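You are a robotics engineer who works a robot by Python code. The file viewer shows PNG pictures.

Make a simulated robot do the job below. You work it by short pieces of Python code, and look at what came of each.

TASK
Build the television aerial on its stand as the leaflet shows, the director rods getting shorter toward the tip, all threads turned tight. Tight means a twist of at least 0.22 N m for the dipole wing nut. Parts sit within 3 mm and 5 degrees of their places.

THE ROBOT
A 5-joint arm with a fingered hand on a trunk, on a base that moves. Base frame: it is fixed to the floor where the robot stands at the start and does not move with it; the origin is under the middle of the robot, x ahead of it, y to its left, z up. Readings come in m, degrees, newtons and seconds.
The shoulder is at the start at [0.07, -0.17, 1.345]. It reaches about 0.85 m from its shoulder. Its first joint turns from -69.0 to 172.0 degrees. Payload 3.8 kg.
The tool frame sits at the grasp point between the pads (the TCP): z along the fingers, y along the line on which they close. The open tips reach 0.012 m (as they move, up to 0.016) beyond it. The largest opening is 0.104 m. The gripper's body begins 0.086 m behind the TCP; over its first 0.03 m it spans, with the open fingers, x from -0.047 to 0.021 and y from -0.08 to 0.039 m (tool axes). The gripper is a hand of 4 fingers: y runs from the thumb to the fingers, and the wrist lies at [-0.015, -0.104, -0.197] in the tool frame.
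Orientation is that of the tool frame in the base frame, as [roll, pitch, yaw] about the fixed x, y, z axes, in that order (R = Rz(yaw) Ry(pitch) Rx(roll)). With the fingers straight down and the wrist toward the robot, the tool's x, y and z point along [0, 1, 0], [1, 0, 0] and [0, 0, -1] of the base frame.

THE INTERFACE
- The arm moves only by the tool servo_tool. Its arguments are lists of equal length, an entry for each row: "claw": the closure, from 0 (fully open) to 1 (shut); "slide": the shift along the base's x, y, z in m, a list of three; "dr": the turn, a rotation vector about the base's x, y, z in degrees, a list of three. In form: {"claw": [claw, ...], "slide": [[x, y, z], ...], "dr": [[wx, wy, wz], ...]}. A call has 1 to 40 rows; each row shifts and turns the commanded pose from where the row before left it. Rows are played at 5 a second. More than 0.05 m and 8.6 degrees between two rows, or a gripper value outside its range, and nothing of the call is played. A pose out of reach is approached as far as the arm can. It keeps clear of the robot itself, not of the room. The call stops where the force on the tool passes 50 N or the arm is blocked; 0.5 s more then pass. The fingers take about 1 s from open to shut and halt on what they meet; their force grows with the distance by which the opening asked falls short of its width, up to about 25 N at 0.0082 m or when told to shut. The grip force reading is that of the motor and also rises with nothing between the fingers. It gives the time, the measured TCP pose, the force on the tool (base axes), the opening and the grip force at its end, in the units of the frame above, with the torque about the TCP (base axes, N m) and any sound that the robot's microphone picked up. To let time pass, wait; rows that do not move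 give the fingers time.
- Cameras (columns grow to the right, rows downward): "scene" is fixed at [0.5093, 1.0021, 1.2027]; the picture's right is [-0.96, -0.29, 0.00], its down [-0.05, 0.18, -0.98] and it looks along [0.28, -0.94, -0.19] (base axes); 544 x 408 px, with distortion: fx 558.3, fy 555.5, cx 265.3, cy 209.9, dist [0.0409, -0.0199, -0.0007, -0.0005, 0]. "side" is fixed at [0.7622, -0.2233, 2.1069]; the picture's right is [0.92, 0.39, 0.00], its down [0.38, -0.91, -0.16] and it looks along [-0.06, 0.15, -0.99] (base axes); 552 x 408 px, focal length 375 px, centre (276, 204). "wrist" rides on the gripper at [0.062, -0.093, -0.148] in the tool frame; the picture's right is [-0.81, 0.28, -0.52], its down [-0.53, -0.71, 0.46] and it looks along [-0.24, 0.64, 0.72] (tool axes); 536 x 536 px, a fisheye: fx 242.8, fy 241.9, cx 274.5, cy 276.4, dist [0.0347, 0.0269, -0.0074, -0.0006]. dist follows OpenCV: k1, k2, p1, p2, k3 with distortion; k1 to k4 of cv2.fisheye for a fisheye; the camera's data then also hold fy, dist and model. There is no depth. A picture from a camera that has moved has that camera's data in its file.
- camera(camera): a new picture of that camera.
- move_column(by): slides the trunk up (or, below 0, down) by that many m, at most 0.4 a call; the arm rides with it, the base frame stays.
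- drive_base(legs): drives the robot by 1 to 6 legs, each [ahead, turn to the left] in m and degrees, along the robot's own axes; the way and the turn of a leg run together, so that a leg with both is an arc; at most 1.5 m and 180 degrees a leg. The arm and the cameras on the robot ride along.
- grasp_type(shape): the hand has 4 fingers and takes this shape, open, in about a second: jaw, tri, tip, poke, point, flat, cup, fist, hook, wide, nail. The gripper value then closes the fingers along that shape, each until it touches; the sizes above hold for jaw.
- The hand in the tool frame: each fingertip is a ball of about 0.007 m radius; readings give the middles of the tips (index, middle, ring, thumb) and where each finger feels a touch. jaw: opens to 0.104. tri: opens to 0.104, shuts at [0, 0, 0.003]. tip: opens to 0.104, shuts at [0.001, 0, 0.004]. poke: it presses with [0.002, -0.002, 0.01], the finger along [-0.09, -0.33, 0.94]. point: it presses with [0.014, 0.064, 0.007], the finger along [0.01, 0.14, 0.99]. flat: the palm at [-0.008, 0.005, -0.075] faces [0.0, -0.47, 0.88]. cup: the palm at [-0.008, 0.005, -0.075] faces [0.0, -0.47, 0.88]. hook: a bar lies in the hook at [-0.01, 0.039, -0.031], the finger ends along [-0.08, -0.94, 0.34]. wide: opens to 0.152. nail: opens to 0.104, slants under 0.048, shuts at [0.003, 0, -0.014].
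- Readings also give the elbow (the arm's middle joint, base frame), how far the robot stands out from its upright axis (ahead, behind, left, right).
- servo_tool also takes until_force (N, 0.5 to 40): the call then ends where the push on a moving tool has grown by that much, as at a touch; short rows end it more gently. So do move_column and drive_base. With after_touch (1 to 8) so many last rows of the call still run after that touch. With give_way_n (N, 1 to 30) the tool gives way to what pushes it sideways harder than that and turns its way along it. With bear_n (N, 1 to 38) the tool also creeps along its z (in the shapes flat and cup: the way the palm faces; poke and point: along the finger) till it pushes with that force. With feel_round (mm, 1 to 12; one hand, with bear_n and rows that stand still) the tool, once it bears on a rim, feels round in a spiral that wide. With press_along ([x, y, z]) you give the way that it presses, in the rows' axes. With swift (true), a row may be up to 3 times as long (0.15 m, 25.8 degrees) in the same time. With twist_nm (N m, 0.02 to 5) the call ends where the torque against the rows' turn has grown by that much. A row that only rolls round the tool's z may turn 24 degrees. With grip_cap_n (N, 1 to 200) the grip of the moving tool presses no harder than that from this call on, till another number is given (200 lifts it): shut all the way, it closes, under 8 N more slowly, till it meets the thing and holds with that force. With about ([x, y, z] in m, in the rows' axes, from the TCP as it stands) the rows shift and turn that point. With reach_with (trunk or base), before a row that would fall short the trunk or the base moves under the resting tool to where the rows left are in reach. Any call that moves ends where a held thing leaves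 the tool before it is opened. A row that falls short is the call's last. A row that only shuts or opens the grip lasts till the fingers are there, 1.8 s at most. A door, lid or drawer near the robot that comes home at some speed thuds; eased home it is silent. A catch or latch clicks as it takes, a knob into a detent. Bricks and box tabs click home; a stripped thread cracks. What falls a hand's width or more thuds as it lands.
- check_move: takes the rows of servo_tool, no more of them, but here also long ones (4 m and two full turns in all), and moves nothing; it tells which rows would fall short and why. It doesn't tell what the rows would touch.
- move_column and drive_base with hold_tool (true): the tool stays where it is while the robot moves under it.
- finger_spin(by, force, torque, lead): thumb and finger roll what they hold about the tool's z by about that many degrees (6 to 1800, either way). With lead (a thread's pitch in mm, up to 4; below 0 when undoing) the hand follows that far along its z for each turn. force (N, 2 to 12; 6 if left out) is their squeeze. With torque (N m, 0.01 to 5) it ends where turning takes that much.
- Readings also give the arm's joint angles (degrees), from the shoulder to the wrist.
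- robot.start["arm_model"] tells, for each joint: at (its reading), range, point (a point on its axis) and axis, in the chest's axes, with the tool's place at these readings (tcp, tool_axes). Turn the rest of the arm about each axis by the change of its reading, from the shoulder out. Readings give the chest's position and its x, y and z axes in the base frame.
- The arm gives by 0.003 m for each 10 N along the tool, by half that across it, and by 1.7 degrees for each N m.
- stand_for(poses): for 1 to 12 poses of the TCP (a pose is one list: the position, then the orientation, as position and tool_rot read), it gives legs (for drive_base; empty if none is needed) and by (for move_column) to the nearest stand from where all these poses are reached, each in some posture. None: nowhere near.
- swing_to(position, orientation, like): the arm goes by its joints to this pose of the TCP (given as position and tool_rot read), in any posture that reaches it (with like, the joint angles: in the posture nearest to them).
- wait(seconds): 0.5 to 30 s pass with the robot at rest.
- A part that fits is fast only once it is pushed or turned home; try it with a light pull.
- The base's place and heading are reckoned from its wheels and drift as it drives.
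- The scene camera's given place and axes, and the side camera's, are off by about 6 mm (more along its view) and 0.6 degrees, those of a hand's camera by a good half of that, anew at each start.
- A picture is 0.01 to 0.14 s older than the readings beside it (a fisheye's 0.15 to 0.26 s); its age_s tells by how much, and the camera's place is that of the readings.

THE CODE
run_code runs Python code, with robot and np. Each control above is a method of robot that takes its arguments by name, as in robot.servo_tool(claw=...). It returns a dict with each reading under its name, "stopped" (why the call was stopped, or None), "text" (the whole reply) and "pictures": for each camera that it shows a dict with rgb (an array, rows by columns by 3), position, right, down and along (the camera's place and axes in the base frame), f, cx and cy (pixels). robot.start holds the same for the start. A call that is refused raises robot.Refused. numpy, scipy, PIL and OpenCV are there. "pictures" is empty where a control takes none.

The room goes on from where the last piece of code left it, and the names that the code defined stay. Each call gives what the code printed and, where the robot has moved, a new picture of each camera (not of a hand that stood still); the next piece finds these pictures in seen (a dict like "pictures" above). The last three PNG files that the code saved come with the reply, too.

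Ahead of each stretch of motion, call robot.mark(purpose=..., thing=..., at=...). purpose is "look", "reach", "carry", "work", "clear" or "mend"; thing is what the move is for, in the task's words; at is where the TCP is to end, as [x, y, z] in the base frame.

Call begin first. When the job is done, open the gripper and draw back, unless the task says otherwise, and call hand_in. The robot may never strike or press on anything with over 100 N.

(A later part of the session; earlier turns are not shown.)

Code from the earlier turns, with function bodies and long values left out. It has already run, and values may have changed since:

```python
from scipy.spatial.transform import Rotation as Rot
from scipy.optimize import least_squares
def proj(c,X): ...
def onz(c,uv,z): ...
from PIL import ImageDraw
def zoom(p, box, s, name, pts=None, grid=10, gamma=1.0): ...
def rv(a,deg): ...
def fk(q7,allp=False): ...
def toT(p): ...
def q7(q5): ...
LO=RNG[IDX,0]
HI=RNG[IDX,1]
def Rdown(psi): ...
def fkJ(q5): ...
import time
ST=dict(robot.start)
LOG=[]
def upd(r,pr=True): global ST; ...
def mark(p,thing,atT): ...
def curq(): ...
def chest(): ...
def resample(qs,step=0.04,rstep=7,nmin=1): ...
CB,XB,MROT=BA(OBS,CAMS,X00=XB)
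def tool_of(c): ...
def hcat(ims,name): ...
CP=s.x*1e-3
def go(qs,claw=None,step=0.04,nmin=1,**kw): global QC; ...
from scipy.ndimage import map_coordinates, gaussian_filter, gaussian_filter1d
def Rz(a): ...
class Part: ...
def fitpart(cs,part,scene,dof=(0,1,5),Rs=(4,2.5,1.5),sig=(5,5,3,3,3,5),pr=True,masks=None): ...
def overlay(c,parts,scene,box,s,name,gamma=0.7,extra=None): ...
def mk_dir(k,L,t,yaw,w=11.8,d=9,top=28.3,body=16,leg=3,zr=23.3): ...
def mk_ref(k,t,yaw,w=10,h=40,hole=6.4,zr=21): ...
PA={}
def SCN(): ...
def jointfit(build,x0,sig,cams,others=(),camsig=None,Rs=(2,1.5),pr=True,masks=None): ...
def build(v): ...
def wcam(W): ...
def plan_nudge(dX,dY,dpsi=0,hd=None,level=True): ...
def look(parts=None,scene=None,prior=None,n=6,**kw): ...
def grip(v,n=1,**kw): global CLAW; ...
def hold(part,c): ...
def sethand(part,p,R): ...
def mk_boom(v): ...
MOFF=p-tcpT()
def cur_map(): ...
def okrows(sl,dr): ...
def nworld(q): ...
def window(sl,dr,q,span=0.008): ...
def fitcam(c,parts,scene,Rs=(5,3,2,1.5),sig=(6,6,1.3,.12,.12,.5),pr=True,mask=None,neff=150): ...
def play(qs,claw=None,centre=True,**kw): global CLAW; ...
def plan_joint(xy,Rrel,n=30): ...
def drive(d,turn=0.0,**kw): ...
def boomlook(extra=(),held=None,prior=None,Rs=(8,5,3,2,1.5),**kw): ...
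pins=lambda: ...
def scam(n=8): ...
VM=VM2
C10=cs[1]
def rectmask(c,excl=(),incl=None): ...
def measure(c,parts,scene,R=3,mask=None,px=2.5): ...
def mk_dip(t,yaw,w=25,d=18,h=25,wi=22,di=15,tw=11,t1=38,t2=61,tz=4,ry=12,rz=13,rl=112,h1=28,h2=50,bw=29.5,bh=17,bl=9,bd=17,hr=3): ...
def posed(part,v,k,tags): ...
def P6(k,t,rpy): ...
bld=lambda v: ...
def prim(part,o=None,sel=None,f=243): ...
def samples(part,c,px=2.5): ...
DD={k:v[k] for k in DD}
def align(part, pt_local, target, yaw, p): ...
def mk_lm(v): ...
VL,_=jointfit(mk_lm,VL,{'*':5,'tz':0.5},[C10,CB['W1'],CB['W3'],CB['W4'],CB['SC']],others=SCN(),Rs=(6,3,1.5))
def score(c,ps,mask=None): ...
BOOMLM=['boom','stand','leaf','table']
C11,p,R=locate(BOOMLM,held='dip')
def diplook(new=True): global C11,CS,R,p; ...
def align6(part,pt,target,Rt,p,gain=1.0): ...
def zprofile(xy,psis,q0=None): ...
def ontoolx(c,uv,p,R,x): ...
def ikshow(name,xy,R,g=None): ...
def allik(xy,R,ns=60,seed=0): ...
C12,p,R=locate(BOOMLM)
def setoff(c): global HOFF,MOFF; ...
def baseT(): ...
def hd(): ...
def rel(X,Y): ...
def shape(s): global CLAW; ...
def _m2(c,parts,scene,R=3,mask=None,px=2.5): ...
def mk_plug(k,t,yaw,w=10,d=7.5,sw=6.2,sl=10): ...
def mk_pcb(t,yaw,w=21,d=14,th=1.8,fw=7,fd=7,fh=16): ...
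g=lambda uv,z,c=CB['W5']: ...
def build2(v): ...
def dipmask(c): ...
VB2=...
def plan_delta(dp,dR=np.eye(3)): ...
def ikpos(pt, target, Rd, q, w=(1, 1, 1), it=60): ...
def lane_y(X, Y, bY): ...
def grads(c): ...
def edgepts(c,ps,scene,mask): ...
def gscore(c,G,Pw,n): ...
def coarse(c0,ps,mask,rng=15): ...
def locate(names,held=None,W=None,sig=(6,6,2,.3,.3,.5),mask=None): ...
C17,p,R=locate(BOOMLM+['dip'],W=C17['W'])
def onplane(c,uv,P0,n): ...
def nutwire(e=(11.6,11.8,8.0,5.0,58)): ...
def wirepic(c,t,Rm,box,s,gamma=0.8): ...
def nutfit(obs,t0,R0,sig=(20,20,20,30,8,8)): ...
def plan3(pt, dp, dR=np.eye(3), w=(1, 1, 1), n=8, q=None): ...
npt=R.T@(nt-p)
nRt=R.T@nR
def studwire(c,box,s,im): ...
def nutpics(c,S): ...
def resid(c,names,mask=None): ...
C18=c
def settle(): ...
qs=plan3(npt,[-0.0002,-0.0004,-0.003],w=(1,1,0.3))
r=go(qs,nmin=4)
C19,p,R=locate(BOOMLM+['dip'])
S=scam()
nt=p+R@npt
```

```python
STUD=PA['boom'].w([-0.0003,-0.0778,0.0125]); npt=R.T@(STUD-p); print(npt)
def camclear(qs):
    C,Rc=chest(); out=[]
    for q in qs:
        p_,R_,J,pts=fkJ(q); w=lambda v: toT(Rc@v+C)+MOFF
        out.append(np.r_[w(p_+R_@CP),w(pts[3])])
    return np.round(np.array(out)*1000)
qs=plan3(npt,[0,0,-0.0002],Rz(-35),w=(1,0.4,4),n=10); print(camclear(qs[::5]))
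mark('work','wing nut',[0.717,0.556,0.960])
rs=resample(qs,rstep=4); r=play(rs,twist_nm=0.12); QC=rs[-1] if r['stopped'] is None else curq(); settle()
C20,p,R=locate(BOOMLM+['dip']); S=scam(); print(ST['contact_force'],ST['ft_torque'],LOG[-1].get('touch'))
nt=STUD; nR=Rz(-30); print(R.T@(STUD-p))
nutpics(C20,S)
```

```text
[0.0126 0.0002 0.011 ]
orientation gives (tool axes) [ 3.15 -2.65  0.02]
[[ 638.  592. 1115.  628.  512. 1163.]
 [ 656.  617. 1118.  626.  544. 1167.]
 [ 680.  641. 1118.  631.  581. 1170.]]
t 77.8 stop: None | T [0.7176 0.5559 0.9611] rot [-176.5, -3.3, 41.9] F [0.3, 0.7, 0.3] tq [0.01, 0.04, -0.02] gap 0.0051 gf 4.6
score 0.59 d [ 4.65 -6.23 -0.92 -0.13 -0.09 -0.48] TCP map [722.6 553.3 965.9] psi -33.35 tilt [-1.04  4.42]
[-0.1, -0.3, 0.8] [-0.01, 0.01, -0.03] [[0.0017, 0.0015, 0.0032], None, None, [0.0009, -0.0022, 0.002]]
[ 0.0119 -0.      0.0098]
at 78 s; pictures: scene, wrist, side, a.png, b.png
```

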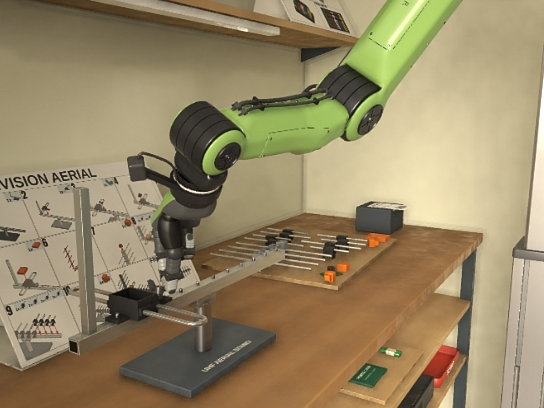

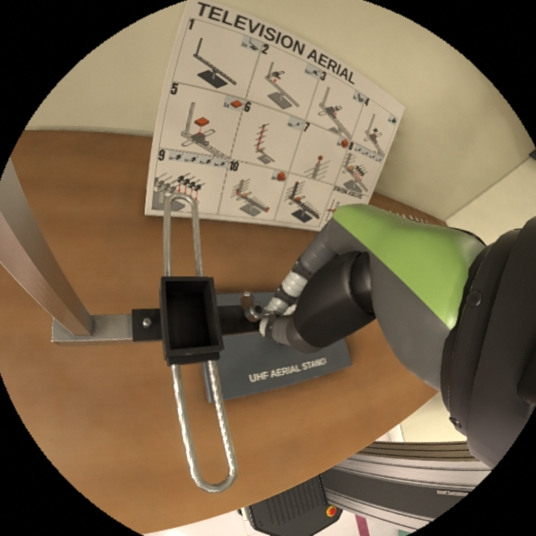

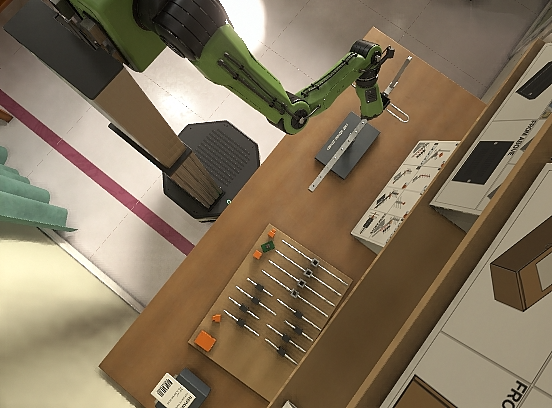

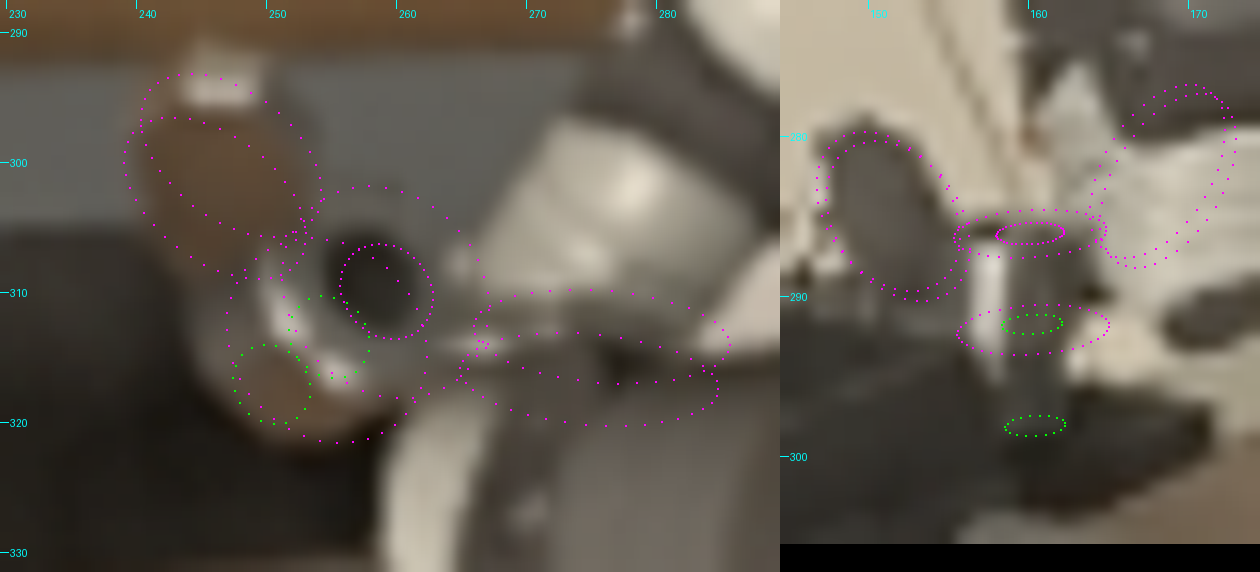

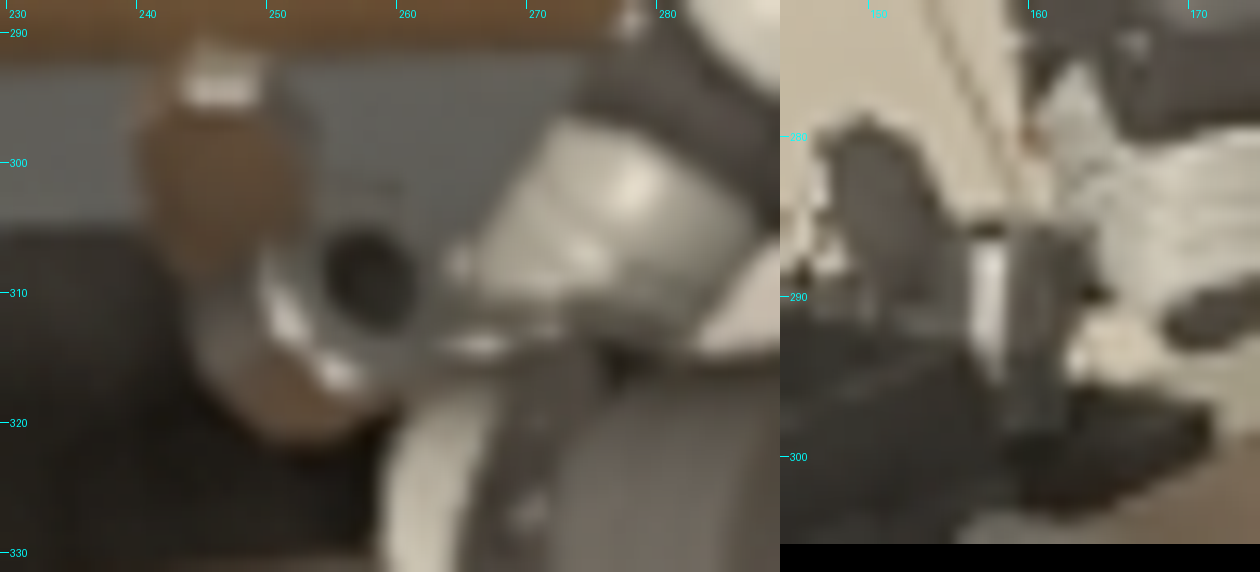

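```python
# joint refinement of the boom side from all settled views
dip0=PA['dip']; rp=Rot.from_matrix(dip0.R).as_euler('xyz',degrees=True)
x0={**{'m'+k:v_ for k,v_ in VM.items()},**{'l'+k:v_ for k,v_ in {**VL,'t0':VB2['t0'],'tz':VB2['tz']}.items()},**{'D'+k:v_ for k,v_ in DD.items()},**P6('A',dip0.t*1000,rp),'mh':17.6}
def mk_boom(v):
    w=v['w']; pw=v['pw']; py=v['py']
    b=Part('boom',(v['x'],v['y'],v['z']),v['a'],boxes=[(-w,w,v['y0'],v['y1'],-v.get('h',2*w),0),(-pw,pw,py-pw,py+pw,0,v['ph'])])
    s=Part('stand',(v['x'],v['y'],v['z']),v['a'],boxes=[(-v['sw'],v['sw'],v['sy0'],v['sy1'],v['sz']-v['st'],v['sz'])])
    return [b,s]
sub=lambda v,c:{k[1:]:v[k] for k in v if k[0]==c}
def build3(v): return mk_boom(sub(v,'m'))+mk_lm(sub(v,'l'))+[posed(mk_dip((0,0,0),0,**sub(v,'D')),v,'A','D')]
cams=[CB['SC'],S,C11,C12,C17,C18,C19,C20,CB['W1'],C10]
for c,t in zip(cams,'nDDDDDDDnn'): c['tag']=t
mSS=rectmask(S,[[(130,100),(330,100),(330,200),(200,260),(175,300),(145,300),(140,240)]])
sig={'*':1.0,**{'m'+k:0.01 for k in 'xyza'},**{'D'+k:0.3 for k in DD},'Ar':.3,'Ap':.3,'Aa':.5,'Az':.2,**{'l'+k:3 for k in VL}}
t0=time.time()
V3,cs=jointfit(build3,x0,sig,[cams[0]]+cams[2:],camsig=[[.5,.5,.5,.04,.04,.04]]+[[1.5,1.5,1.5,.2,.2,.2]]*8,Rs=(2.5,1.5,1.5),masks=[None]*8+[dipmask(0)]); print(time.time()-t0)
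```

```text
{'mx': 728.25, 'my': 641.74, 'mz': 944.28, 'ma': 0.76, 'mw': 8.86, 'my0': -404.09, 'my1': 66.5, 'mpw': 6.11, 'mpy': 43.93, 'mph': 171.25, 'msw': 64.6, 'msy0': -277.5, 'msy1': -60.7, 'msz': -104.61, 'mst': 10.5, 'lax': 920.63, 'lay': 648.66, 'laz': 829.74, 'lbx': 928.48, 'lby': 225.29, 'lux': 148.49, 'luy': 2.79, 'luz': 257.21, 'ltz': 827.61, 'lt0': 547.94, 'lt1': 526.93, 'lty': 907.38, 'lty2': 912.88, 'Dw': 25.18, 'Dd': 17.91, 'Dh': 25.31, 'Dwi': 22.01, 'Ddi': 14.86, 'Dtw': 10.65, 'Dt1': 37.54, 'Dt2': 60.98, 'Dtz': 4.66, 'Dry': 12.06, 'Drz': 12.93, 'Drl': 112.28, 'Dh1': 27.47, 'Dh2': 50.23, 'Dbw': 29.28, 'Dbh': 17.36, 'Dbl': 5.92, 'Dbd': 16.56, 'Dhr': 3.18, 'Ax': 728.55, 'Ay': 614.21, 'Az': 943.51, 'Ar': -0.13, 'Ap': 0.25, 'Aa': 0.36, 'mh': 17.11} n 9170 med 0.14
[[-1.32 -0.11  0.31 -0.   -0.    0.08]
 [ 0.26  0.06  0.15 -0.07  0.08  0.07]
 [ 0.39 -0.11  0.2  -0.05  0.06  0.08]
 [ 0.6  -0.16 -0.6   0.01  0.13  0.08]
 [ 0.57  0.06 -0.65 -0.04  0.12  0.06]
 [ 0.67 -0.13 -0.53 -0.    0.16  0.07]
 [ 0.5  -0.01 -0.31  0.02  0.13  0.05]
 [-3.94  0.31 -3.35  0.05 -0.69 -0.12]
 [ 0.38  0.6   0.55 -0.15  0.11  0.06]]
47.709189653396606
at 78 s; pictures: none, as the robot has not moved
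```

```python
VM=sub(V3,'m'); VL=sub(V3,'l'); DD=sub(V3,'D')
for q in build3(V3): q.tags=None; PA[q.name]=q
CB['SC'],C11,C12,C17,C18,C19,C20,CB['W1'],C10=cs
S=scam()
def cyl(c,ctr,r,z0,z1):
    t=np.linspace(0,2*np.pi,28); return proj(c,PA['boom'].w(np.vstack([np.c_[ctr[0]+r*np.cos(t),ctr[1]+r*np.sin(t),z+0*t] for z in (z0,z1)])*1e-3))
def ptsimg(c,box,s,pts,gamma=0.7):
    im=zoom(c,box,s,None,gamma=gamma,grid=5); d=ImageDraw.Draw(im)
    for P,colr in pts:
        for u,v in P:
            x=(u-box[0]+.5)*s; y=(v-box[1]+.5)*s; d.rectangle([x-.5,y-.5,x+.5,y+.5],fill=colr)
    return im
def around(c,P,w,h):
    u,v=proj(c,P)[0]; return (int(u-w/2),int(v-h/2),int(u-w/2)+w,int(v-h/2)+h)
st=PA['boom'].w([0,-0.078,0.008]); SX,SY=0,-77.8
hcat([ptsimg(c,around(c,st,20,20),16,[(cyl(c,(SX,SY),2.5,4,13),(0,255,0))]) for c in [C17,C18,C12,C11,CB['SC']]],'a.png')
def rim(c,ctr_uv,angs,r0=4,r1=12):
    g=c['rgbf'].sum(2); out=[]
    for a in np.radians(angs):
        s=np.arange(r0,r1,0.1); pr=map_coordinates(g,[ctr_uv[1]+s*np.sin(a),ctr_uv[0]+s*np.cos(a)],order=3); i=np.argmin(np.gradient(pr)); out.append(np.array(ctr_uv)+s[i]*np.array([np.cos(a),np.sin(a)]))
    return np.array(out)
def rimfit(c,P,z,r=None):
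    W=np.array([PA['boom'].l(onz(c,u,PA['boom'].t[2]+z*1e-3))[:2]*1000 for u in P])
    s=least_squares(lambda x:np.linalg.norm(W-x[:2],axis=1)-(r or x[2]),[0,-78,6],loss='soft_l1',f_scale=0.2); print('rim centre',np.round(s.x,2),'res',np.round(np.std(s.fun),2)); return s.x
P20=rim(C20,(252,315),np.arange(60,200,10)); x20=rimfit(C20,P20,13); rimfit(C20,P20,13,6.1)
P19=rim(C19,(252,315),[60,70,80,90,100,110,170,180,190]); x19=rimfit(C19,P19,13); rimfit(C19,P19,13,6.1)
print('top',[np.round(PA['boom'].l(onz(c,np.array(u),PA['boom'].t[2]+0.0222))*1000,1) for c,u in [(C19,(257.7,309.2)),(C20,(258.0,309.2))]])
hcat([ptsimg(c,(238,296,268,326),16,[(cyl(c,(SX,SY),2.5,4,13),(0,255,0)),(P,(255,255,0)),(cyl(c,x[:2],x[2],13,22.2),(255,0,255))]) for c,P,x in [(C19,P19,x19),(C20,P20,x20)]]+[ptsimg(S,(150,278,170,302),20,[(cyl(S,(SX,SY),2.5,4,13),(0,255,0)),(cyl(S,x20[:2],x20[2],13,22.2),(255,0,255))])],'b.png')
```

```text
rim centre [  0.01 -75.18   6.23] res 0.08
rim centre [ -0.11 -75.08   6.  ] res 0.09
rim centre [ -1.16 -76.87   6.64] res 0.08
rim centre [ -1.83 -76.76   6.  ] res 0.12
top [array([ -1.3, -77.7,  22.2]), array([ -0. , -76. ,  22.2])]
at 78 s; pictures: a.png, b.png
```

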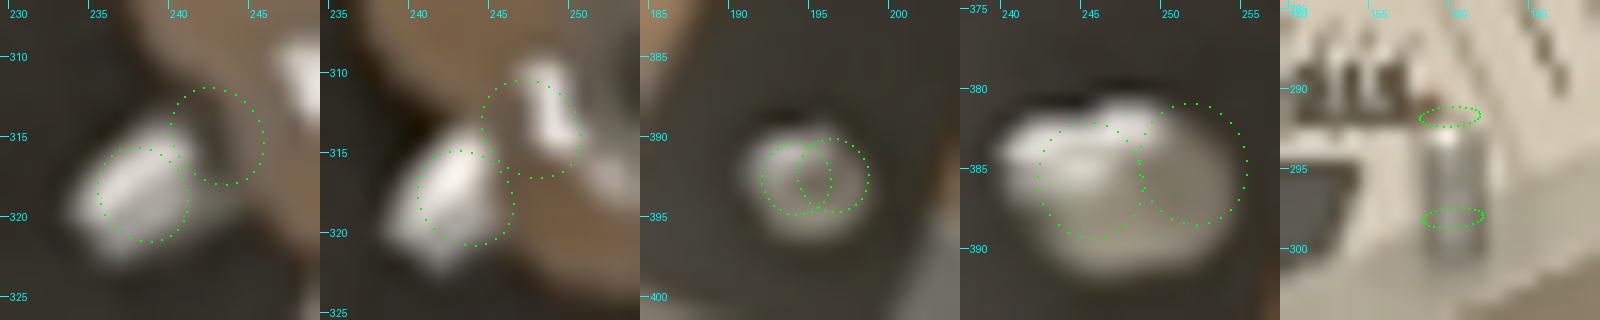

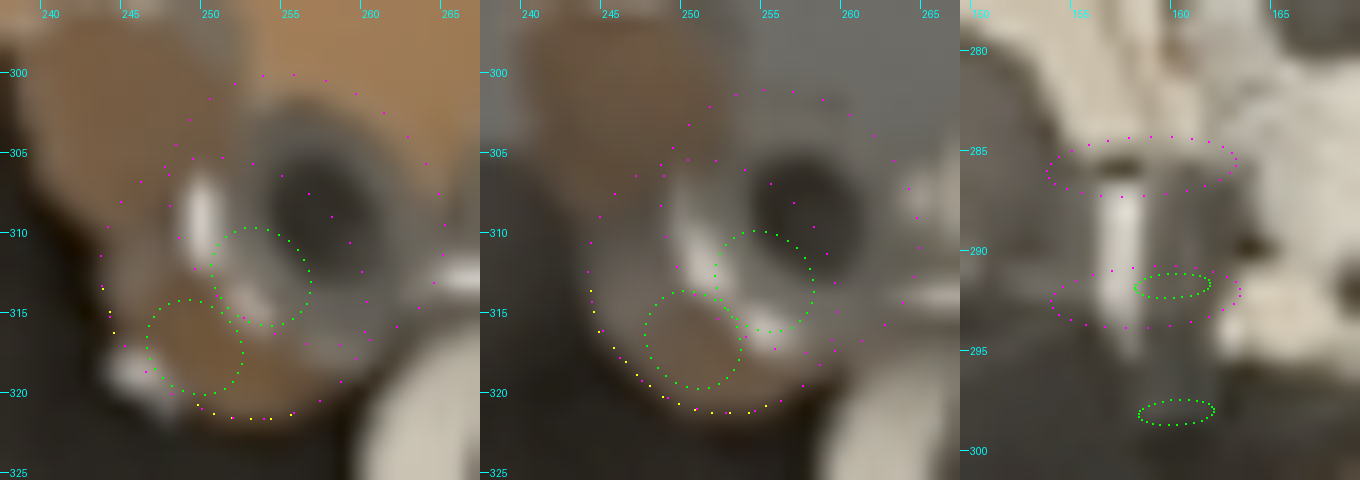

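```python
SX,SY=-0.3,-78.2
p,R=tool_of(C20); npt=R.T@(PA['boom'].w([0.0006,-0.076,0.0117])-p)
qs=plan3(npt,[-0.001,-0.0024,-0.0004],w=(1,0.6,0.5))
mark('work','wing nut',[0.717,0.553,0.960])
r=go(qs,nmin=6); settle()
def nutlook(z=11.7):
    global C20,p,R,S,x20
    C20,p,R=locate(BOOMLM+['dip']); S=scam(); print(ST['contact_force'],ST['ft_torque'],LOG[-1].get('touch'))
    P20=rim(C20,(252,315),np.arange(70,190,10)); x20=rimfit(C20,P20,z,6.15)
    hcat([ptsimg(C20,(234,288,284,328),14,[(cyl(C20,(SX,SY),3,4,11.7),(0,255,0)),(P20,(255,255,0)),(cyl(C20,x20[:2],6.15,z,z+9.5),(255,0,255))]),ptsimg(S,(144,274,174,302),20,[(cyl(S,(SX,SY),3,4,11.7),(0,255,0)),(cyl(S,x20[:2],6.15,z,z+9.5),(255,0,255))])],'a.png')
nutlook()
```

```text
orientation gives (tool axes) [-0.11  0.04 -0.03]
t 79.6 stop: None | T [0.7174 0.5523 0.9614] rot [-176.6, -3.3, 41.7] F [0.9, 0.0, 0.3] tq [0.0, 0.01, 0.01] gap 0.0052 gf 4.3
score 0.67 d [ 5.21 -7.02 -2.52 -0.12 -0.12 -0.38] TCP map [721.8 550.8 965.1] psi -33.26 tilt [-1.06  4.44]
[0.4, -0.5, -0.4] [-0.02, 0.01, 0.01] [[0.0019, 0.0008, 0.0036], None, None, [0.0013, -0.0017, 0.0026]]
rim centre [ -1.04 -77.35   6.  ] res 0.36
at 80 s; pictures: scene, wrist, side, a.png
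```

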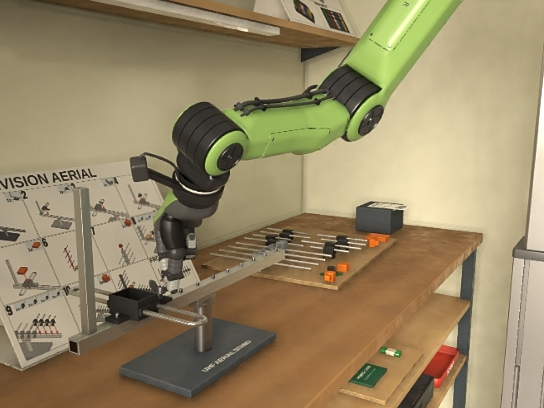

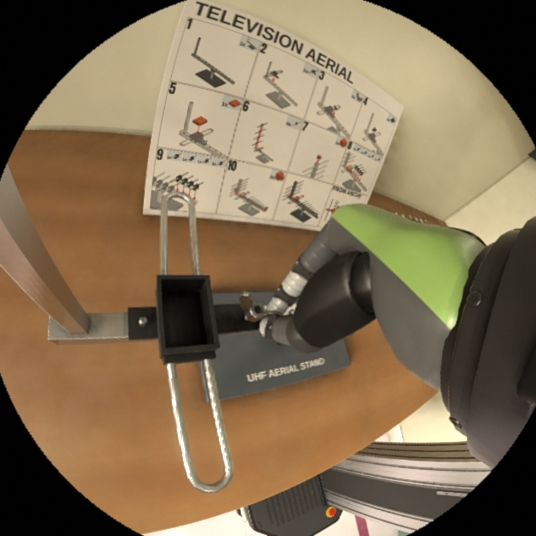

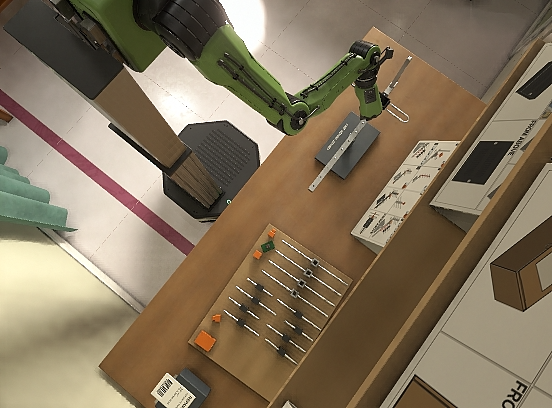

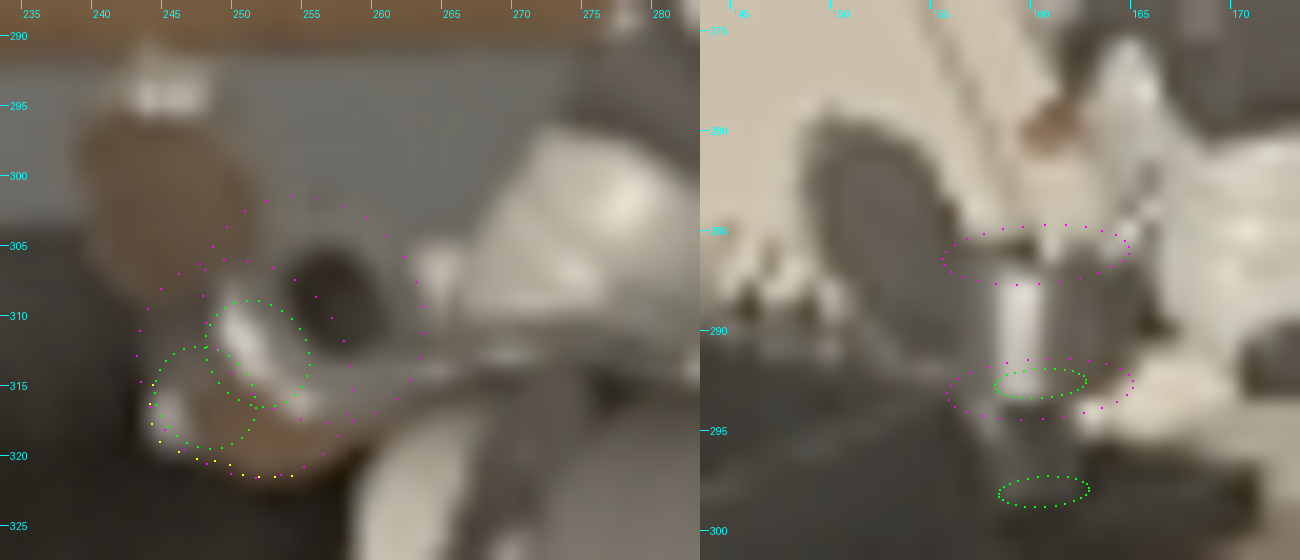

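```python
npt=R.T@(PA['boom'].w([-0.0005,-0.0786,0.0117])-p); print(npt)
qs=plan3(npt,[0.0002,0.0004,0.0003],Rz(60),w=(1,0.4,4),n=14)
rs=resample(qs,rstep=6); r=play(rs,claw=1.0,grip_cap_n=14); QC=rs[-1] if r['stopped'] is None else curq(); settle()
def nutlook(z=11.7,angs=(50,60,70,80,90,100,165,175,185,195)):
    global C20,p,R,S,x20
    C20,p,R=locate(BOOMLM+['dip']); S=scam(); print(ST['contact_force'],ST['ft_torque'],ST['gripper_force'],LOG[-1].get('touch'))
    P20=rim(C20,(252.3,314),angs,5,11); x20=rimfit(C20,P20,z,6.15)
    hcat([ptsimg(C20,(234,288,284,328),14,[(cyl(C20,(SX,SY),3,4,11.7),(0,255,0)),(P20,(255,255,0)),(cyl(C20,x20[:2],6.15,z,z+9.5),(255,0,255))]),ptsimg(S,(144,274,174,302),20,[(cyl(S,(SX,SY),3,4,11.7),(0,255,0)),(cyl(S,x20[:2],6.15,z,z+9.5),(255,0,255))])],'a.png')
nutlook()
```

```text
[ 0.0137 -0.0004  0.0099]
orientation gives (tool axes) [ -3.84 -11.96   0.04]
t 82.9 stop: None | T [0.7309 0.5547 0.9637] rot [179.5, 8.4, 101.8] F [-0.2, 0.5, -0.2] tq [-0.01, -0.02, 0.03] gap 0.0021 gf 6.2
score 0.61 d [ 9.61 -7.91 -1.23 -0.27 -0.18 -0.3 ] TCP map [734.6 551.9 968.5] psi 26.62 tilt [ 4.37 -7.53]
[0.0, -0.1, -0.6] [-0.02, 0.0, 0.01] 6.3 [[0.0016, 0.0022, 0.0019], None, None, [0.0006, -0.0002, 0.0029]]
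rim centre [ -3.35 -78.68   6.  ] res 0.92
at 83 s; pictures: scene, wrist, side, a.png
```

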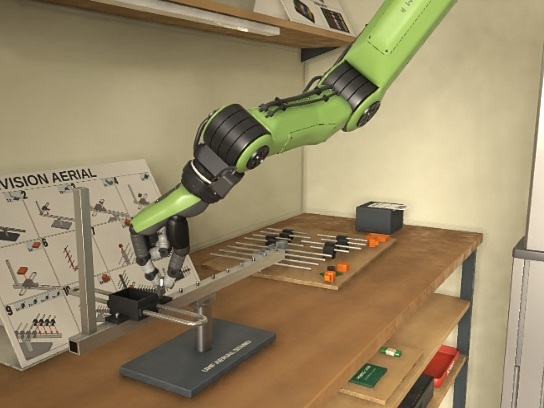

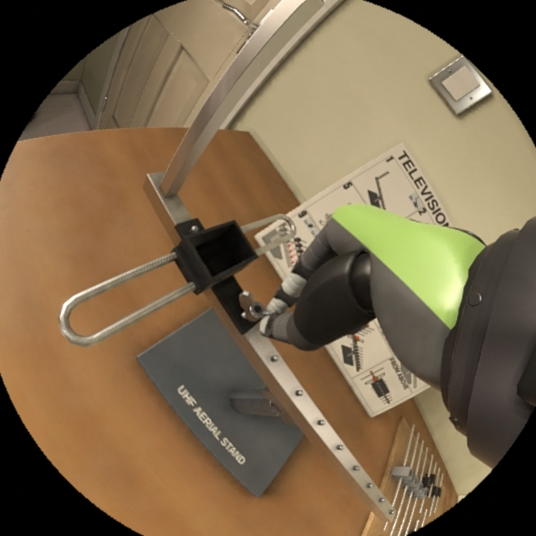

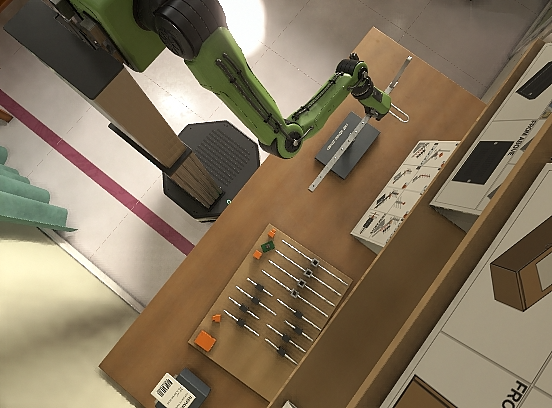

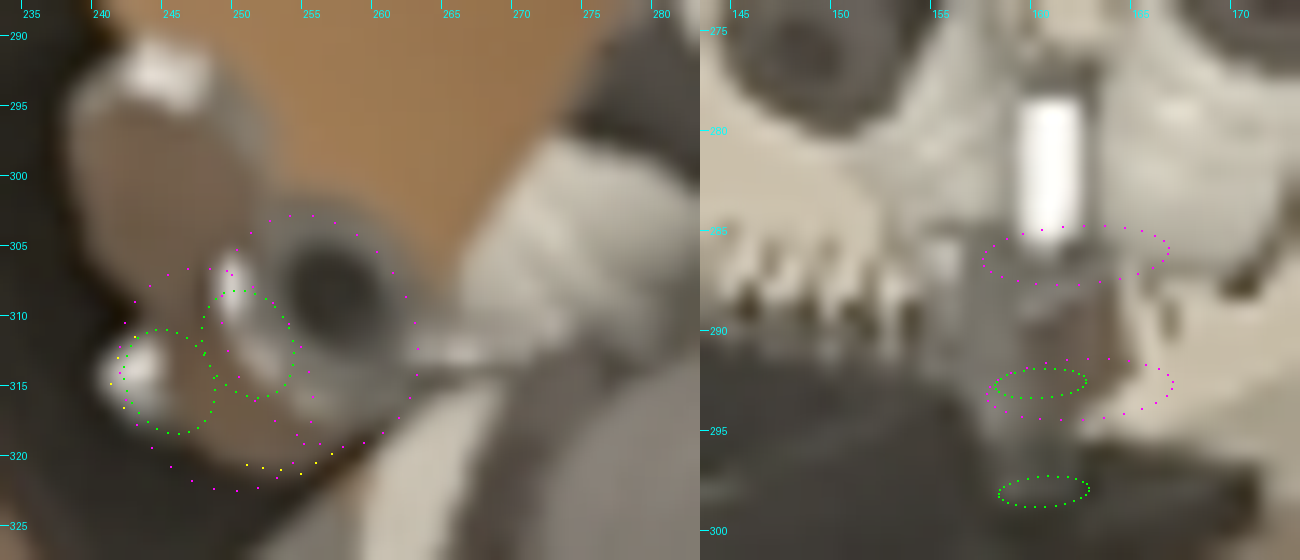

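```python
def Rmap(psi,ty=0,tx=0):  # tool orientation in the map: closing line at bearing psi, then leans about tool y and x
    return Rdown(psi)@rv([0,1,0],ty if ty else 1e-9)@rv([1,0,0],tx if tx else 1e-9)
def tochest(c):
    # transform map -> chest, anchored on the planned joints and the last camera fit
    p,R=tool_of(c); p0,R0=fk(q7(QC)); H=Rz(hd()); return (lambda P:p0+H.T@(np.array(P)-p)),(lambda Rm:H.T@Rm@R.T@H@R0)
fP,fR=tochest(C20); ST0=PA['boom'].w([SX*1e-3,SY*1e-3,0.0117]); print(R.T@(ST0-p))
q=QC
for psi in (26,15,0,-15,-25,-35):
    for w in [(1,5,5)]:
        q,e=ikpos(npt,fP(ST0),fR(Rmap(psi,4.5)),q,w); print(psi,np.round(q,1),np.round(e,1))
print(np.round(np.degrees(Rot.from_matrix(Rdown(26.6).T@R).as_rotvec()),1),np.round(np.degrees(Rot.from_matrix(Rdown(1.5).T@tool_of(C19)[1]).as_rotvec()),1))
```

```text
[0.0147 0.0001 0.0105]
26 [-13.7  41.5  91.8 -61.1  82.4] [-4.6 -0.   0. ]
15 [ -9.7  39.3  90.8 -70.4  87.4] [-2.1 -0.   0. ]
0 [ -4.3  36.6  88.1 -81.   95.4] [ 0.6  0.  -0. ]
-15 [  1.   34.4  84.3 -89.8 104.6] [ 2.6 -0.  -0. ]
-25 [  4.5  33.   81.  -94.8 111.1] [ 3.4 -0.   0. ]
-35 [  8.2  31.8  77.1 -99.2 118. ] [ 3.7 -0.   0. ]
[-0.5 -8.7  0. ] [ 0.1  5.7 -0.1]
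at 83 s; pictures: none, as the robot has not moved
```

```python
def plan_path(pt,poses,w=(1,1,1),sub=3):
    # poses: list of (map point, map orientation); from the present planned pose
    q=QC.copy(); p0,R0=fk(q7(q)); A=(p0+R0@pt,R0); qs=[q]; em=0
    for P,Rm in poses:
        B=(fP(P),fR(Rm)); rvv=Rot.from_matrix(B[1]@A[1].T).as_rotvec()
        for t in np.linspace(0,1,sub+1)[1:]:
            q,e=ikpos(np.array(pt,float),A[0]+(B[0]-A[0])*t,Rot.from_rotvec(rvv*t).as_matrix()@A[1],q,w); qs.append(q); em=max(em,np.abs(e).max())
            if (q<LO+1).any() or (q>HI-1).any(): raise RuntimeError('limit %s'%q)
        A=B
    print('orientation gives up to %.1f, last'%em,np.round(e,1)); return np.array(qs)
npt=np.array([0.0138,-0.0003,0.0099])
qs=plan_path(npt,[(ST0+[0,0,0.0002],Rmap(22,5))],w=(1,5,5),sub=8)
rs=resample(qs,rstep=5); r=play(rs); QC=rs[-1] if r['stopped'] is None else curq(); settle()
nutlook(angs=(50,60,70,80,90,100,110,120))
```

```text
orientation gives up to 3.7, last [-3.7 -0.   0. ]
t 84.4 stop: None | T [0.7286 0.5509 0.9593] rot [176.2, -5.4, 97.6] F [0.7, 0.7, -1.2] tq [0.03, -0.01, 0.02] gap 0.0034 gf 6.3
score 0.62 d [ 6.92 -5.58 -0.99 -0.21 -0.16 -0.4 ] TCP map [733.4 549.8 965.2] psi 21.99 tilt [1.69 5.98]
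[0.6, 0.4, -0.2] [-0.05, -0.05, -0.01] 6.2 [[0.0017, 0.0016, 0.0024], None, None, [-0.0012, -0.0008, 0.0018]]
rim centre [ -1.33 -78.74   6.  ] res 0.33
at 85 s; pictures: scene, wrist, side, a.png
```

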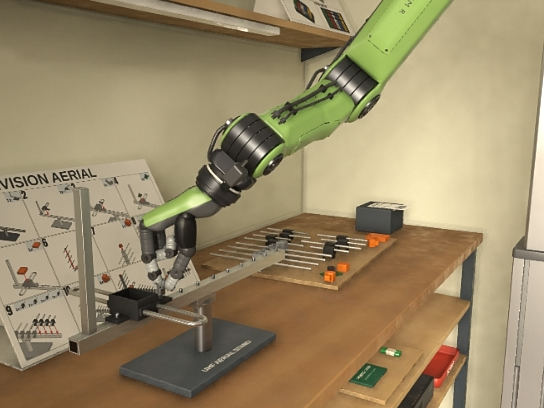

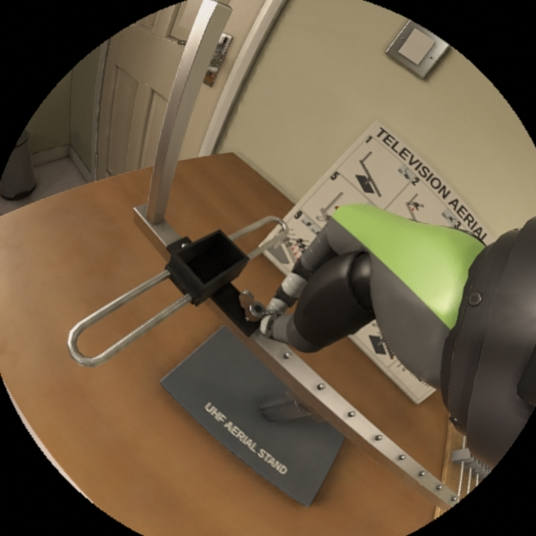

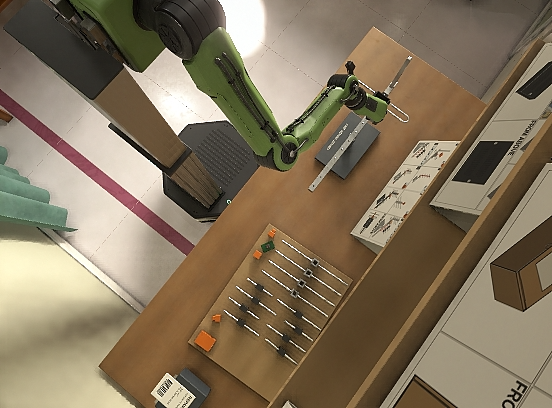

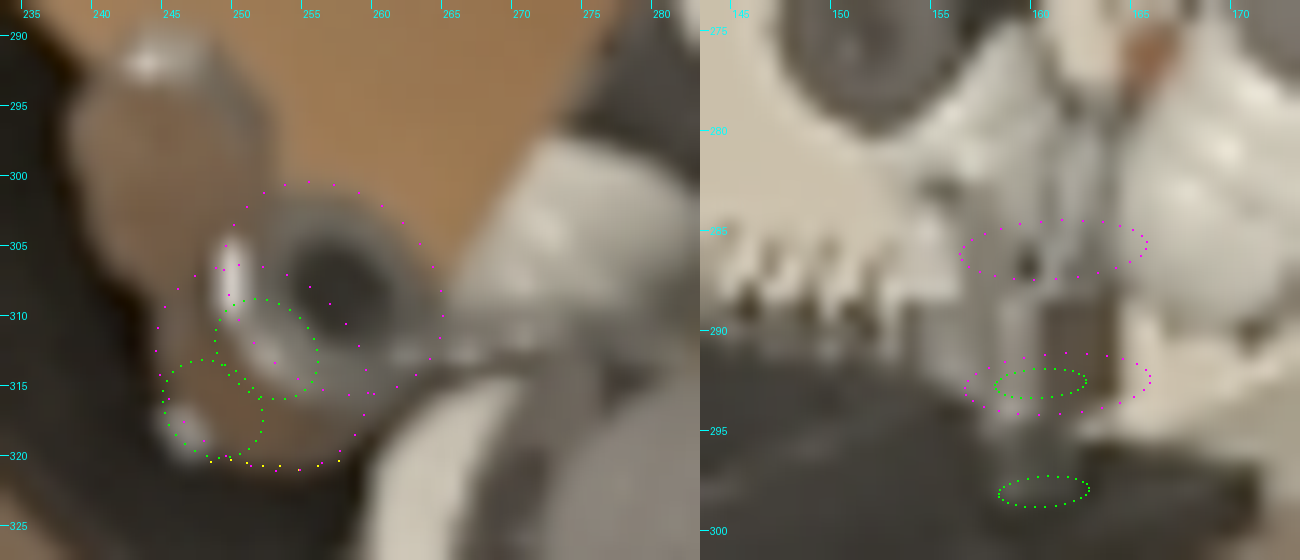

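```python
fP,fR=tochest(C20); npt=R.T@(ST0-p); print(npt)
poses=[(ST0+[0,0,-0.0004-0.001*t],Rmap(22-55*t,4-4.5*t)) for t in np.linspace(0.1,1,10)]
qs=plan_path(npt,poses,w=(1,5,5),sub=2)
mark('work','wing nut',[0.717,0.553,0.959])
rs=resample(qs,rstep=5); r=play(rs,twist_nm=0.15); QC=rs[-1] if r['stopped'] is None else curq(); print(r['text']); settle()
nutlook(angs=(50,60,70,80,90,100,110,120))
```

```text
[0.0136 0.0004 0.0105]
orientation gives up to 3.2, last [ 3.1 -0.   0. ]
t 88.1 stop: None | T [0.7204 0.5536 0.9592] rot [-176.9, 0.3, 42.0] F [2.0, -2.7, -2.0] tq [-0.05, -0.02, -0.02] gap 0.002 gf 13.7
clock: 88.1
position: [0.84, 0.3462, 0.9592]
tool_rot: [-176.9, 0.3, 42.0]
contact_force: [2.0, -2.7, -2.0]
ft_torque: [-0.05, -0.02, -0.02]
finger_gap: 0.002
gripper_force: 13.7
shape: tip
fingertips: [[0.0047, 0.0059, 0.0039], [-0.0091, -0.0026, -0.0579], [-0.0251, -0.0034, -0.0645], [-0.0001, -0.006, 0.0021]]
touch: [[0.0033, 0.0021, 0.0033], -, -, [0.0023, -0.0004, 0.0019]]
joint angles: [11.3, 31.6, 0.0, 72.8, 0.0, -100.7, 112.5]
elbow: [0.6417, 0.1586, 1.2043]
joints allow a turn about the tool's z of: [0.0, -20.0]
trunk travel left (down, up): [-0.935, 0.005]
robot x, y, heading: [0.2664, 0.0933, 75.7]
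stands out: [0.517, 0.272, 0.309, 0.54]
chest position: [0.2663, 0.0892, 1.4829]
chest axes: [[0.249, 0.9685, 0.0004], [-0.9685, 0.249, 0.001], [0.0008, -0.0006, 1.0]]
score 0.65 d [ 4.43 -7.28 -1.49 -0.24  0.07 -0.4 ] TCP map [724.  551.8 964. ] psi -33.28 tilt [-2.94  1.17]
[0.9, -3.6, -1.6] [-0.02, -0.02, -0.01] 14.4 [[0.0032, 0.0018, 0.0035], None, None, [0.0022, -0.0006, 0.002]]
rim centre [  0.91 -79.24   6.  ] res 1.23
at 89 s; pictures: scene, wrist, side, a.png
```

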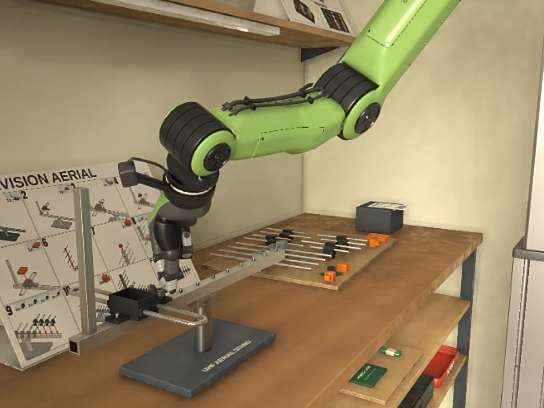

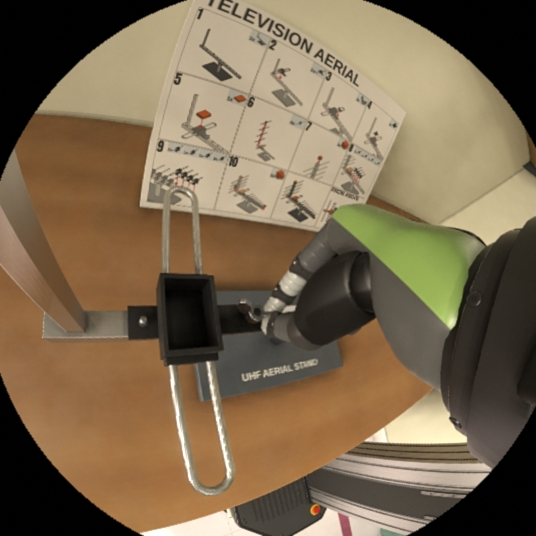

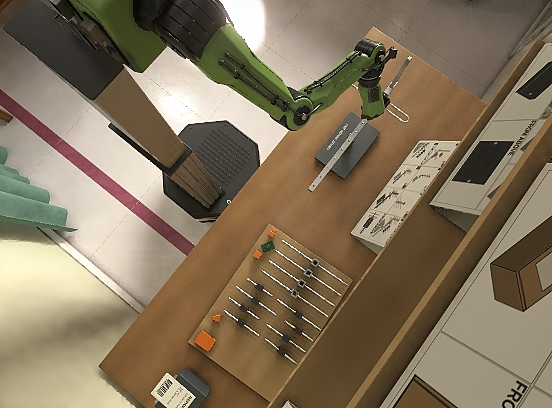

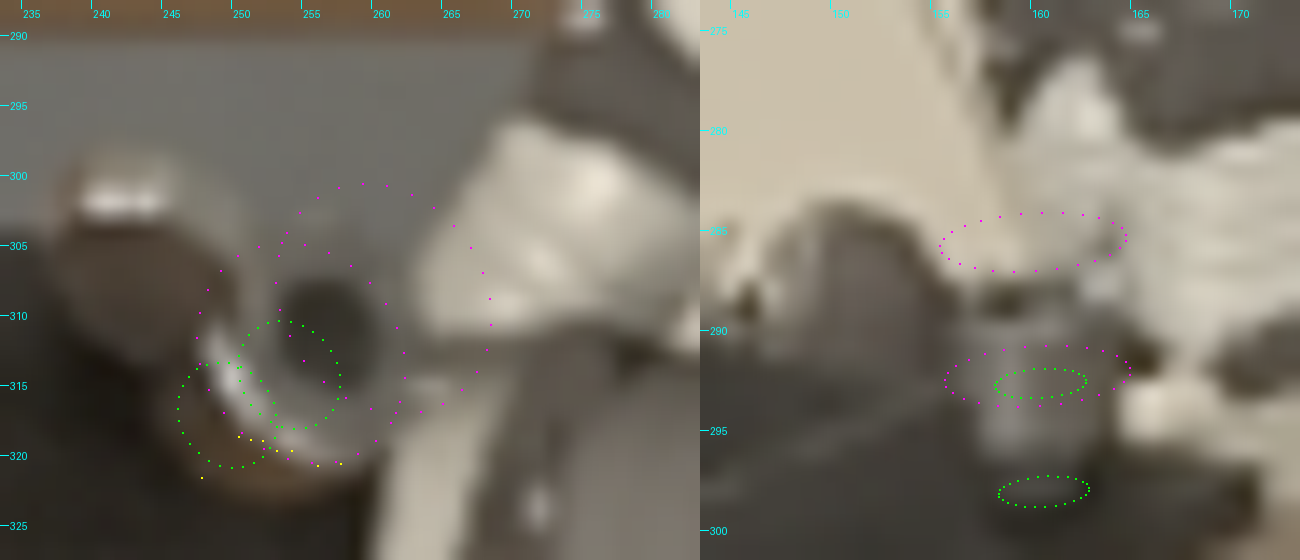

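```python
mark('work','wing nut',[0.725,0.566,0.957])
grip(0.78)
fP,fR=tochest(C20)
HUB=PA['boom'].w([SX*1e-3,SY*1e-3,0.0135]); PIN=np.array([0.0006,-0.0005,0.0033])
qs=plan_path(PIN,[(HUB,Rmap(-28,0))],w=(1,1,1),sub=8)
go(qs,nmin=3); settle()
C21,p,R=locate(BOOMLM+['dip']); S=scam(); print(ST['contact_force'],LOG[-1].get('touch'),PA['boom'].l(p+np.array(ST['fingertips'])[[0,3]]@R.T)*1000)
def nutpic2(c,S,name='a.png'):
    hcat([zoom(c,around(c,HUB,70,60),10,None,gamma=0.7),zoom(S,(140,268,185,304),14,None,gamma=0.7)],name)
nutpic2(C21,S)
```

```text
t 90.4 stop: None | T [0.7175 0.5545 0.9598] rot [-177.0, 0.4, 42.1] F [-1.1, 0.0, 0.3] tq [0.02, 0.02, -0.02] gap 0.0217 gf 0.0
tips [[0.0, 0.0184, 0.0043], [-0.01, -0.0041, -0.0482], [-0.0247, -0.0068, -0.0554], [0.0, -0.0188, 0.0028]] touch None
orientation gives up to 4.1, last [ 4.1 -0.   0. ]
t 91.6 stop: None | T [0.7245 0.5673 0.9571] rot [-175.7, -0.1, 47.6] F [0.7, 0.0, 0.0] tq [-0.01, -0.01, 0.0] gap 0.0213 gf 0.0
score 0.65 d [ 3.95 -7.51 -1.92 -0.21  0.05 -0.38] TCP map [728.2 564.7 961.2] psi -27.63 tilt [-3.78  1.88]
[0.2, 0.0, -0.8] None [[ 14.84   -85.5944  11.278 ]
 [-17.6991 -68.0059  15.5133]]
at 92 s; pictures: scene, wrist, side, a.png
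```

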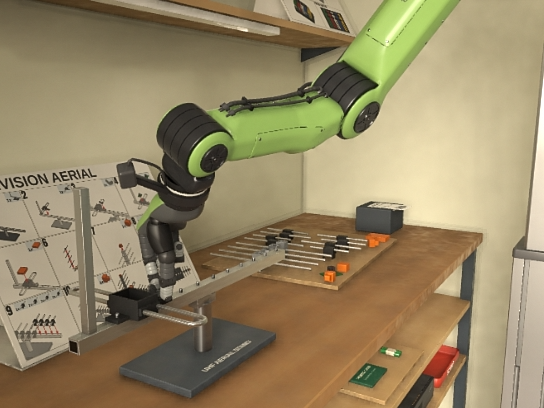

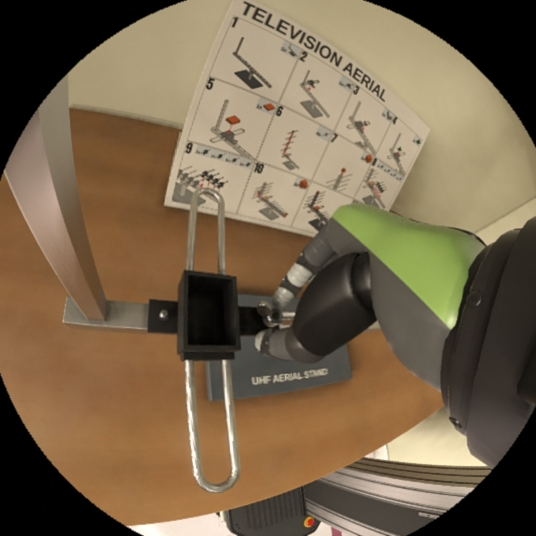

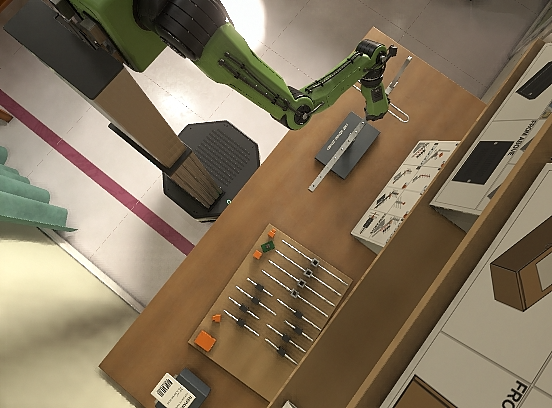

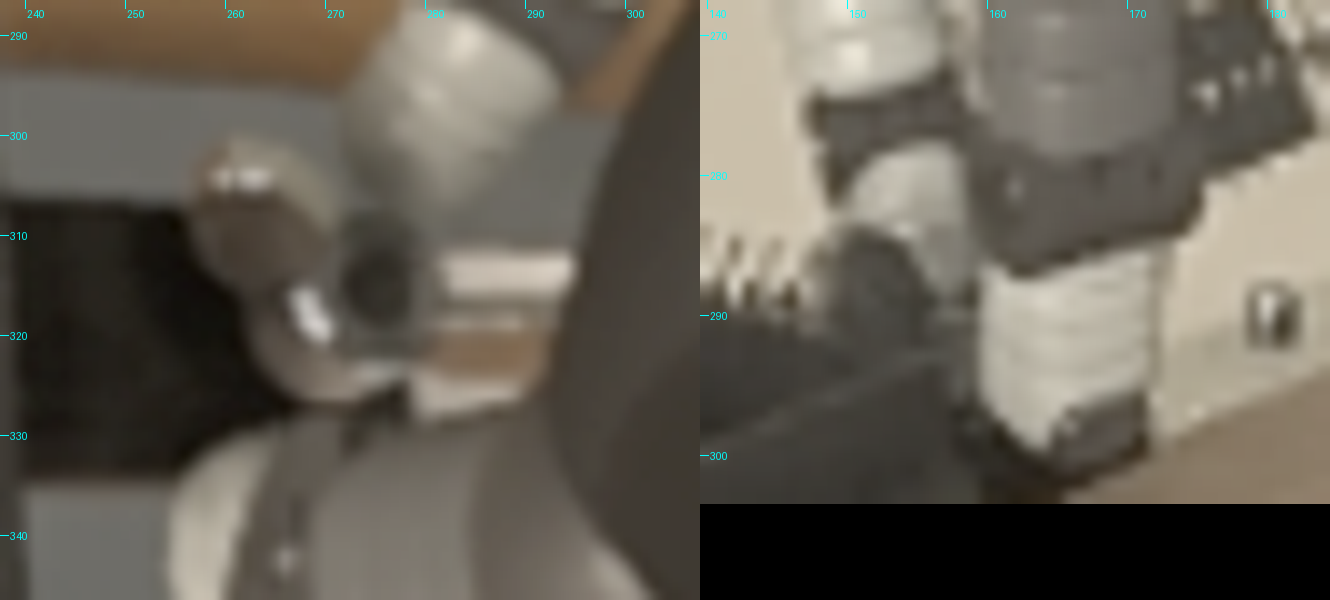

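```python
r=upd(robot.finger_spin(by=180,force=5)); print(r['text']); settle()
C21,p,R=locate(BOOMLM+['dip']); S=scam(); nutpic2(C21,S)
```

```text
t 99.3 stop: it turns too hard, or the strokes slip, at about 0.05 N m | T [0.7243 0.5675 0.9571] rot [-175.7, -0.2, 47.6] F [0.5, -0.5, 0.3] tq [-0.02, 0.01, 0.04] gap 0.0176 gf 0.1
clock: 99.3
position: [0.8474, 0.3586, 0.9571]
tool_rot: [-175.7, -0.2, 47.6]
contact_force: [0.5, -0.5, 0.3]
mean force: [0.26, -0.45, 0.23]
ft_torque: [-0.02, 0.01, 0.04]
finger_gap: 0.0176
gripper_force: 0.1
shape: tip
fingertips: [[0.0004, 0.0171, 0.0035], [-0.0078, -0.0032, -0.0494], [-0.0247, -0.0062, -0.0569], [-0.0003, -0.0159, 0.0022]]
joint angles: [11.6, 31.8, 0.0, 71.7, 0.0, -96.3, 107.8]
elbow: [0.6395, 0.1553, 1.2068]
trunk travel left (down, up): [-0.935, 0.005]
robot x, y, heading: [0.2664, 0.0933, 75.7]
stands out: [0.522, 0.272, 0.309, 0.545]
chest position: [0.2648, 0.0911, 1.483]
chest axes: [[0.2488, 0.9685, 0.0], [-0.9685, 0.2488, 0.0002], [0.0002, -0.0001, 1.0]]
fingers rolled: 78.0
strokes: 2
stopped: it turns too hard, or the strokes slip, at about 0.05 N m
score 0.65 d [ 3.88 -7.44 -1.94 -0.21  0.05 -0.39] TCP map [728.1 564.8 961.2] psi -27.65 tilt [-3.79  1.89]
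at 100 s; pictures: scene, wrist, side, a.png
```

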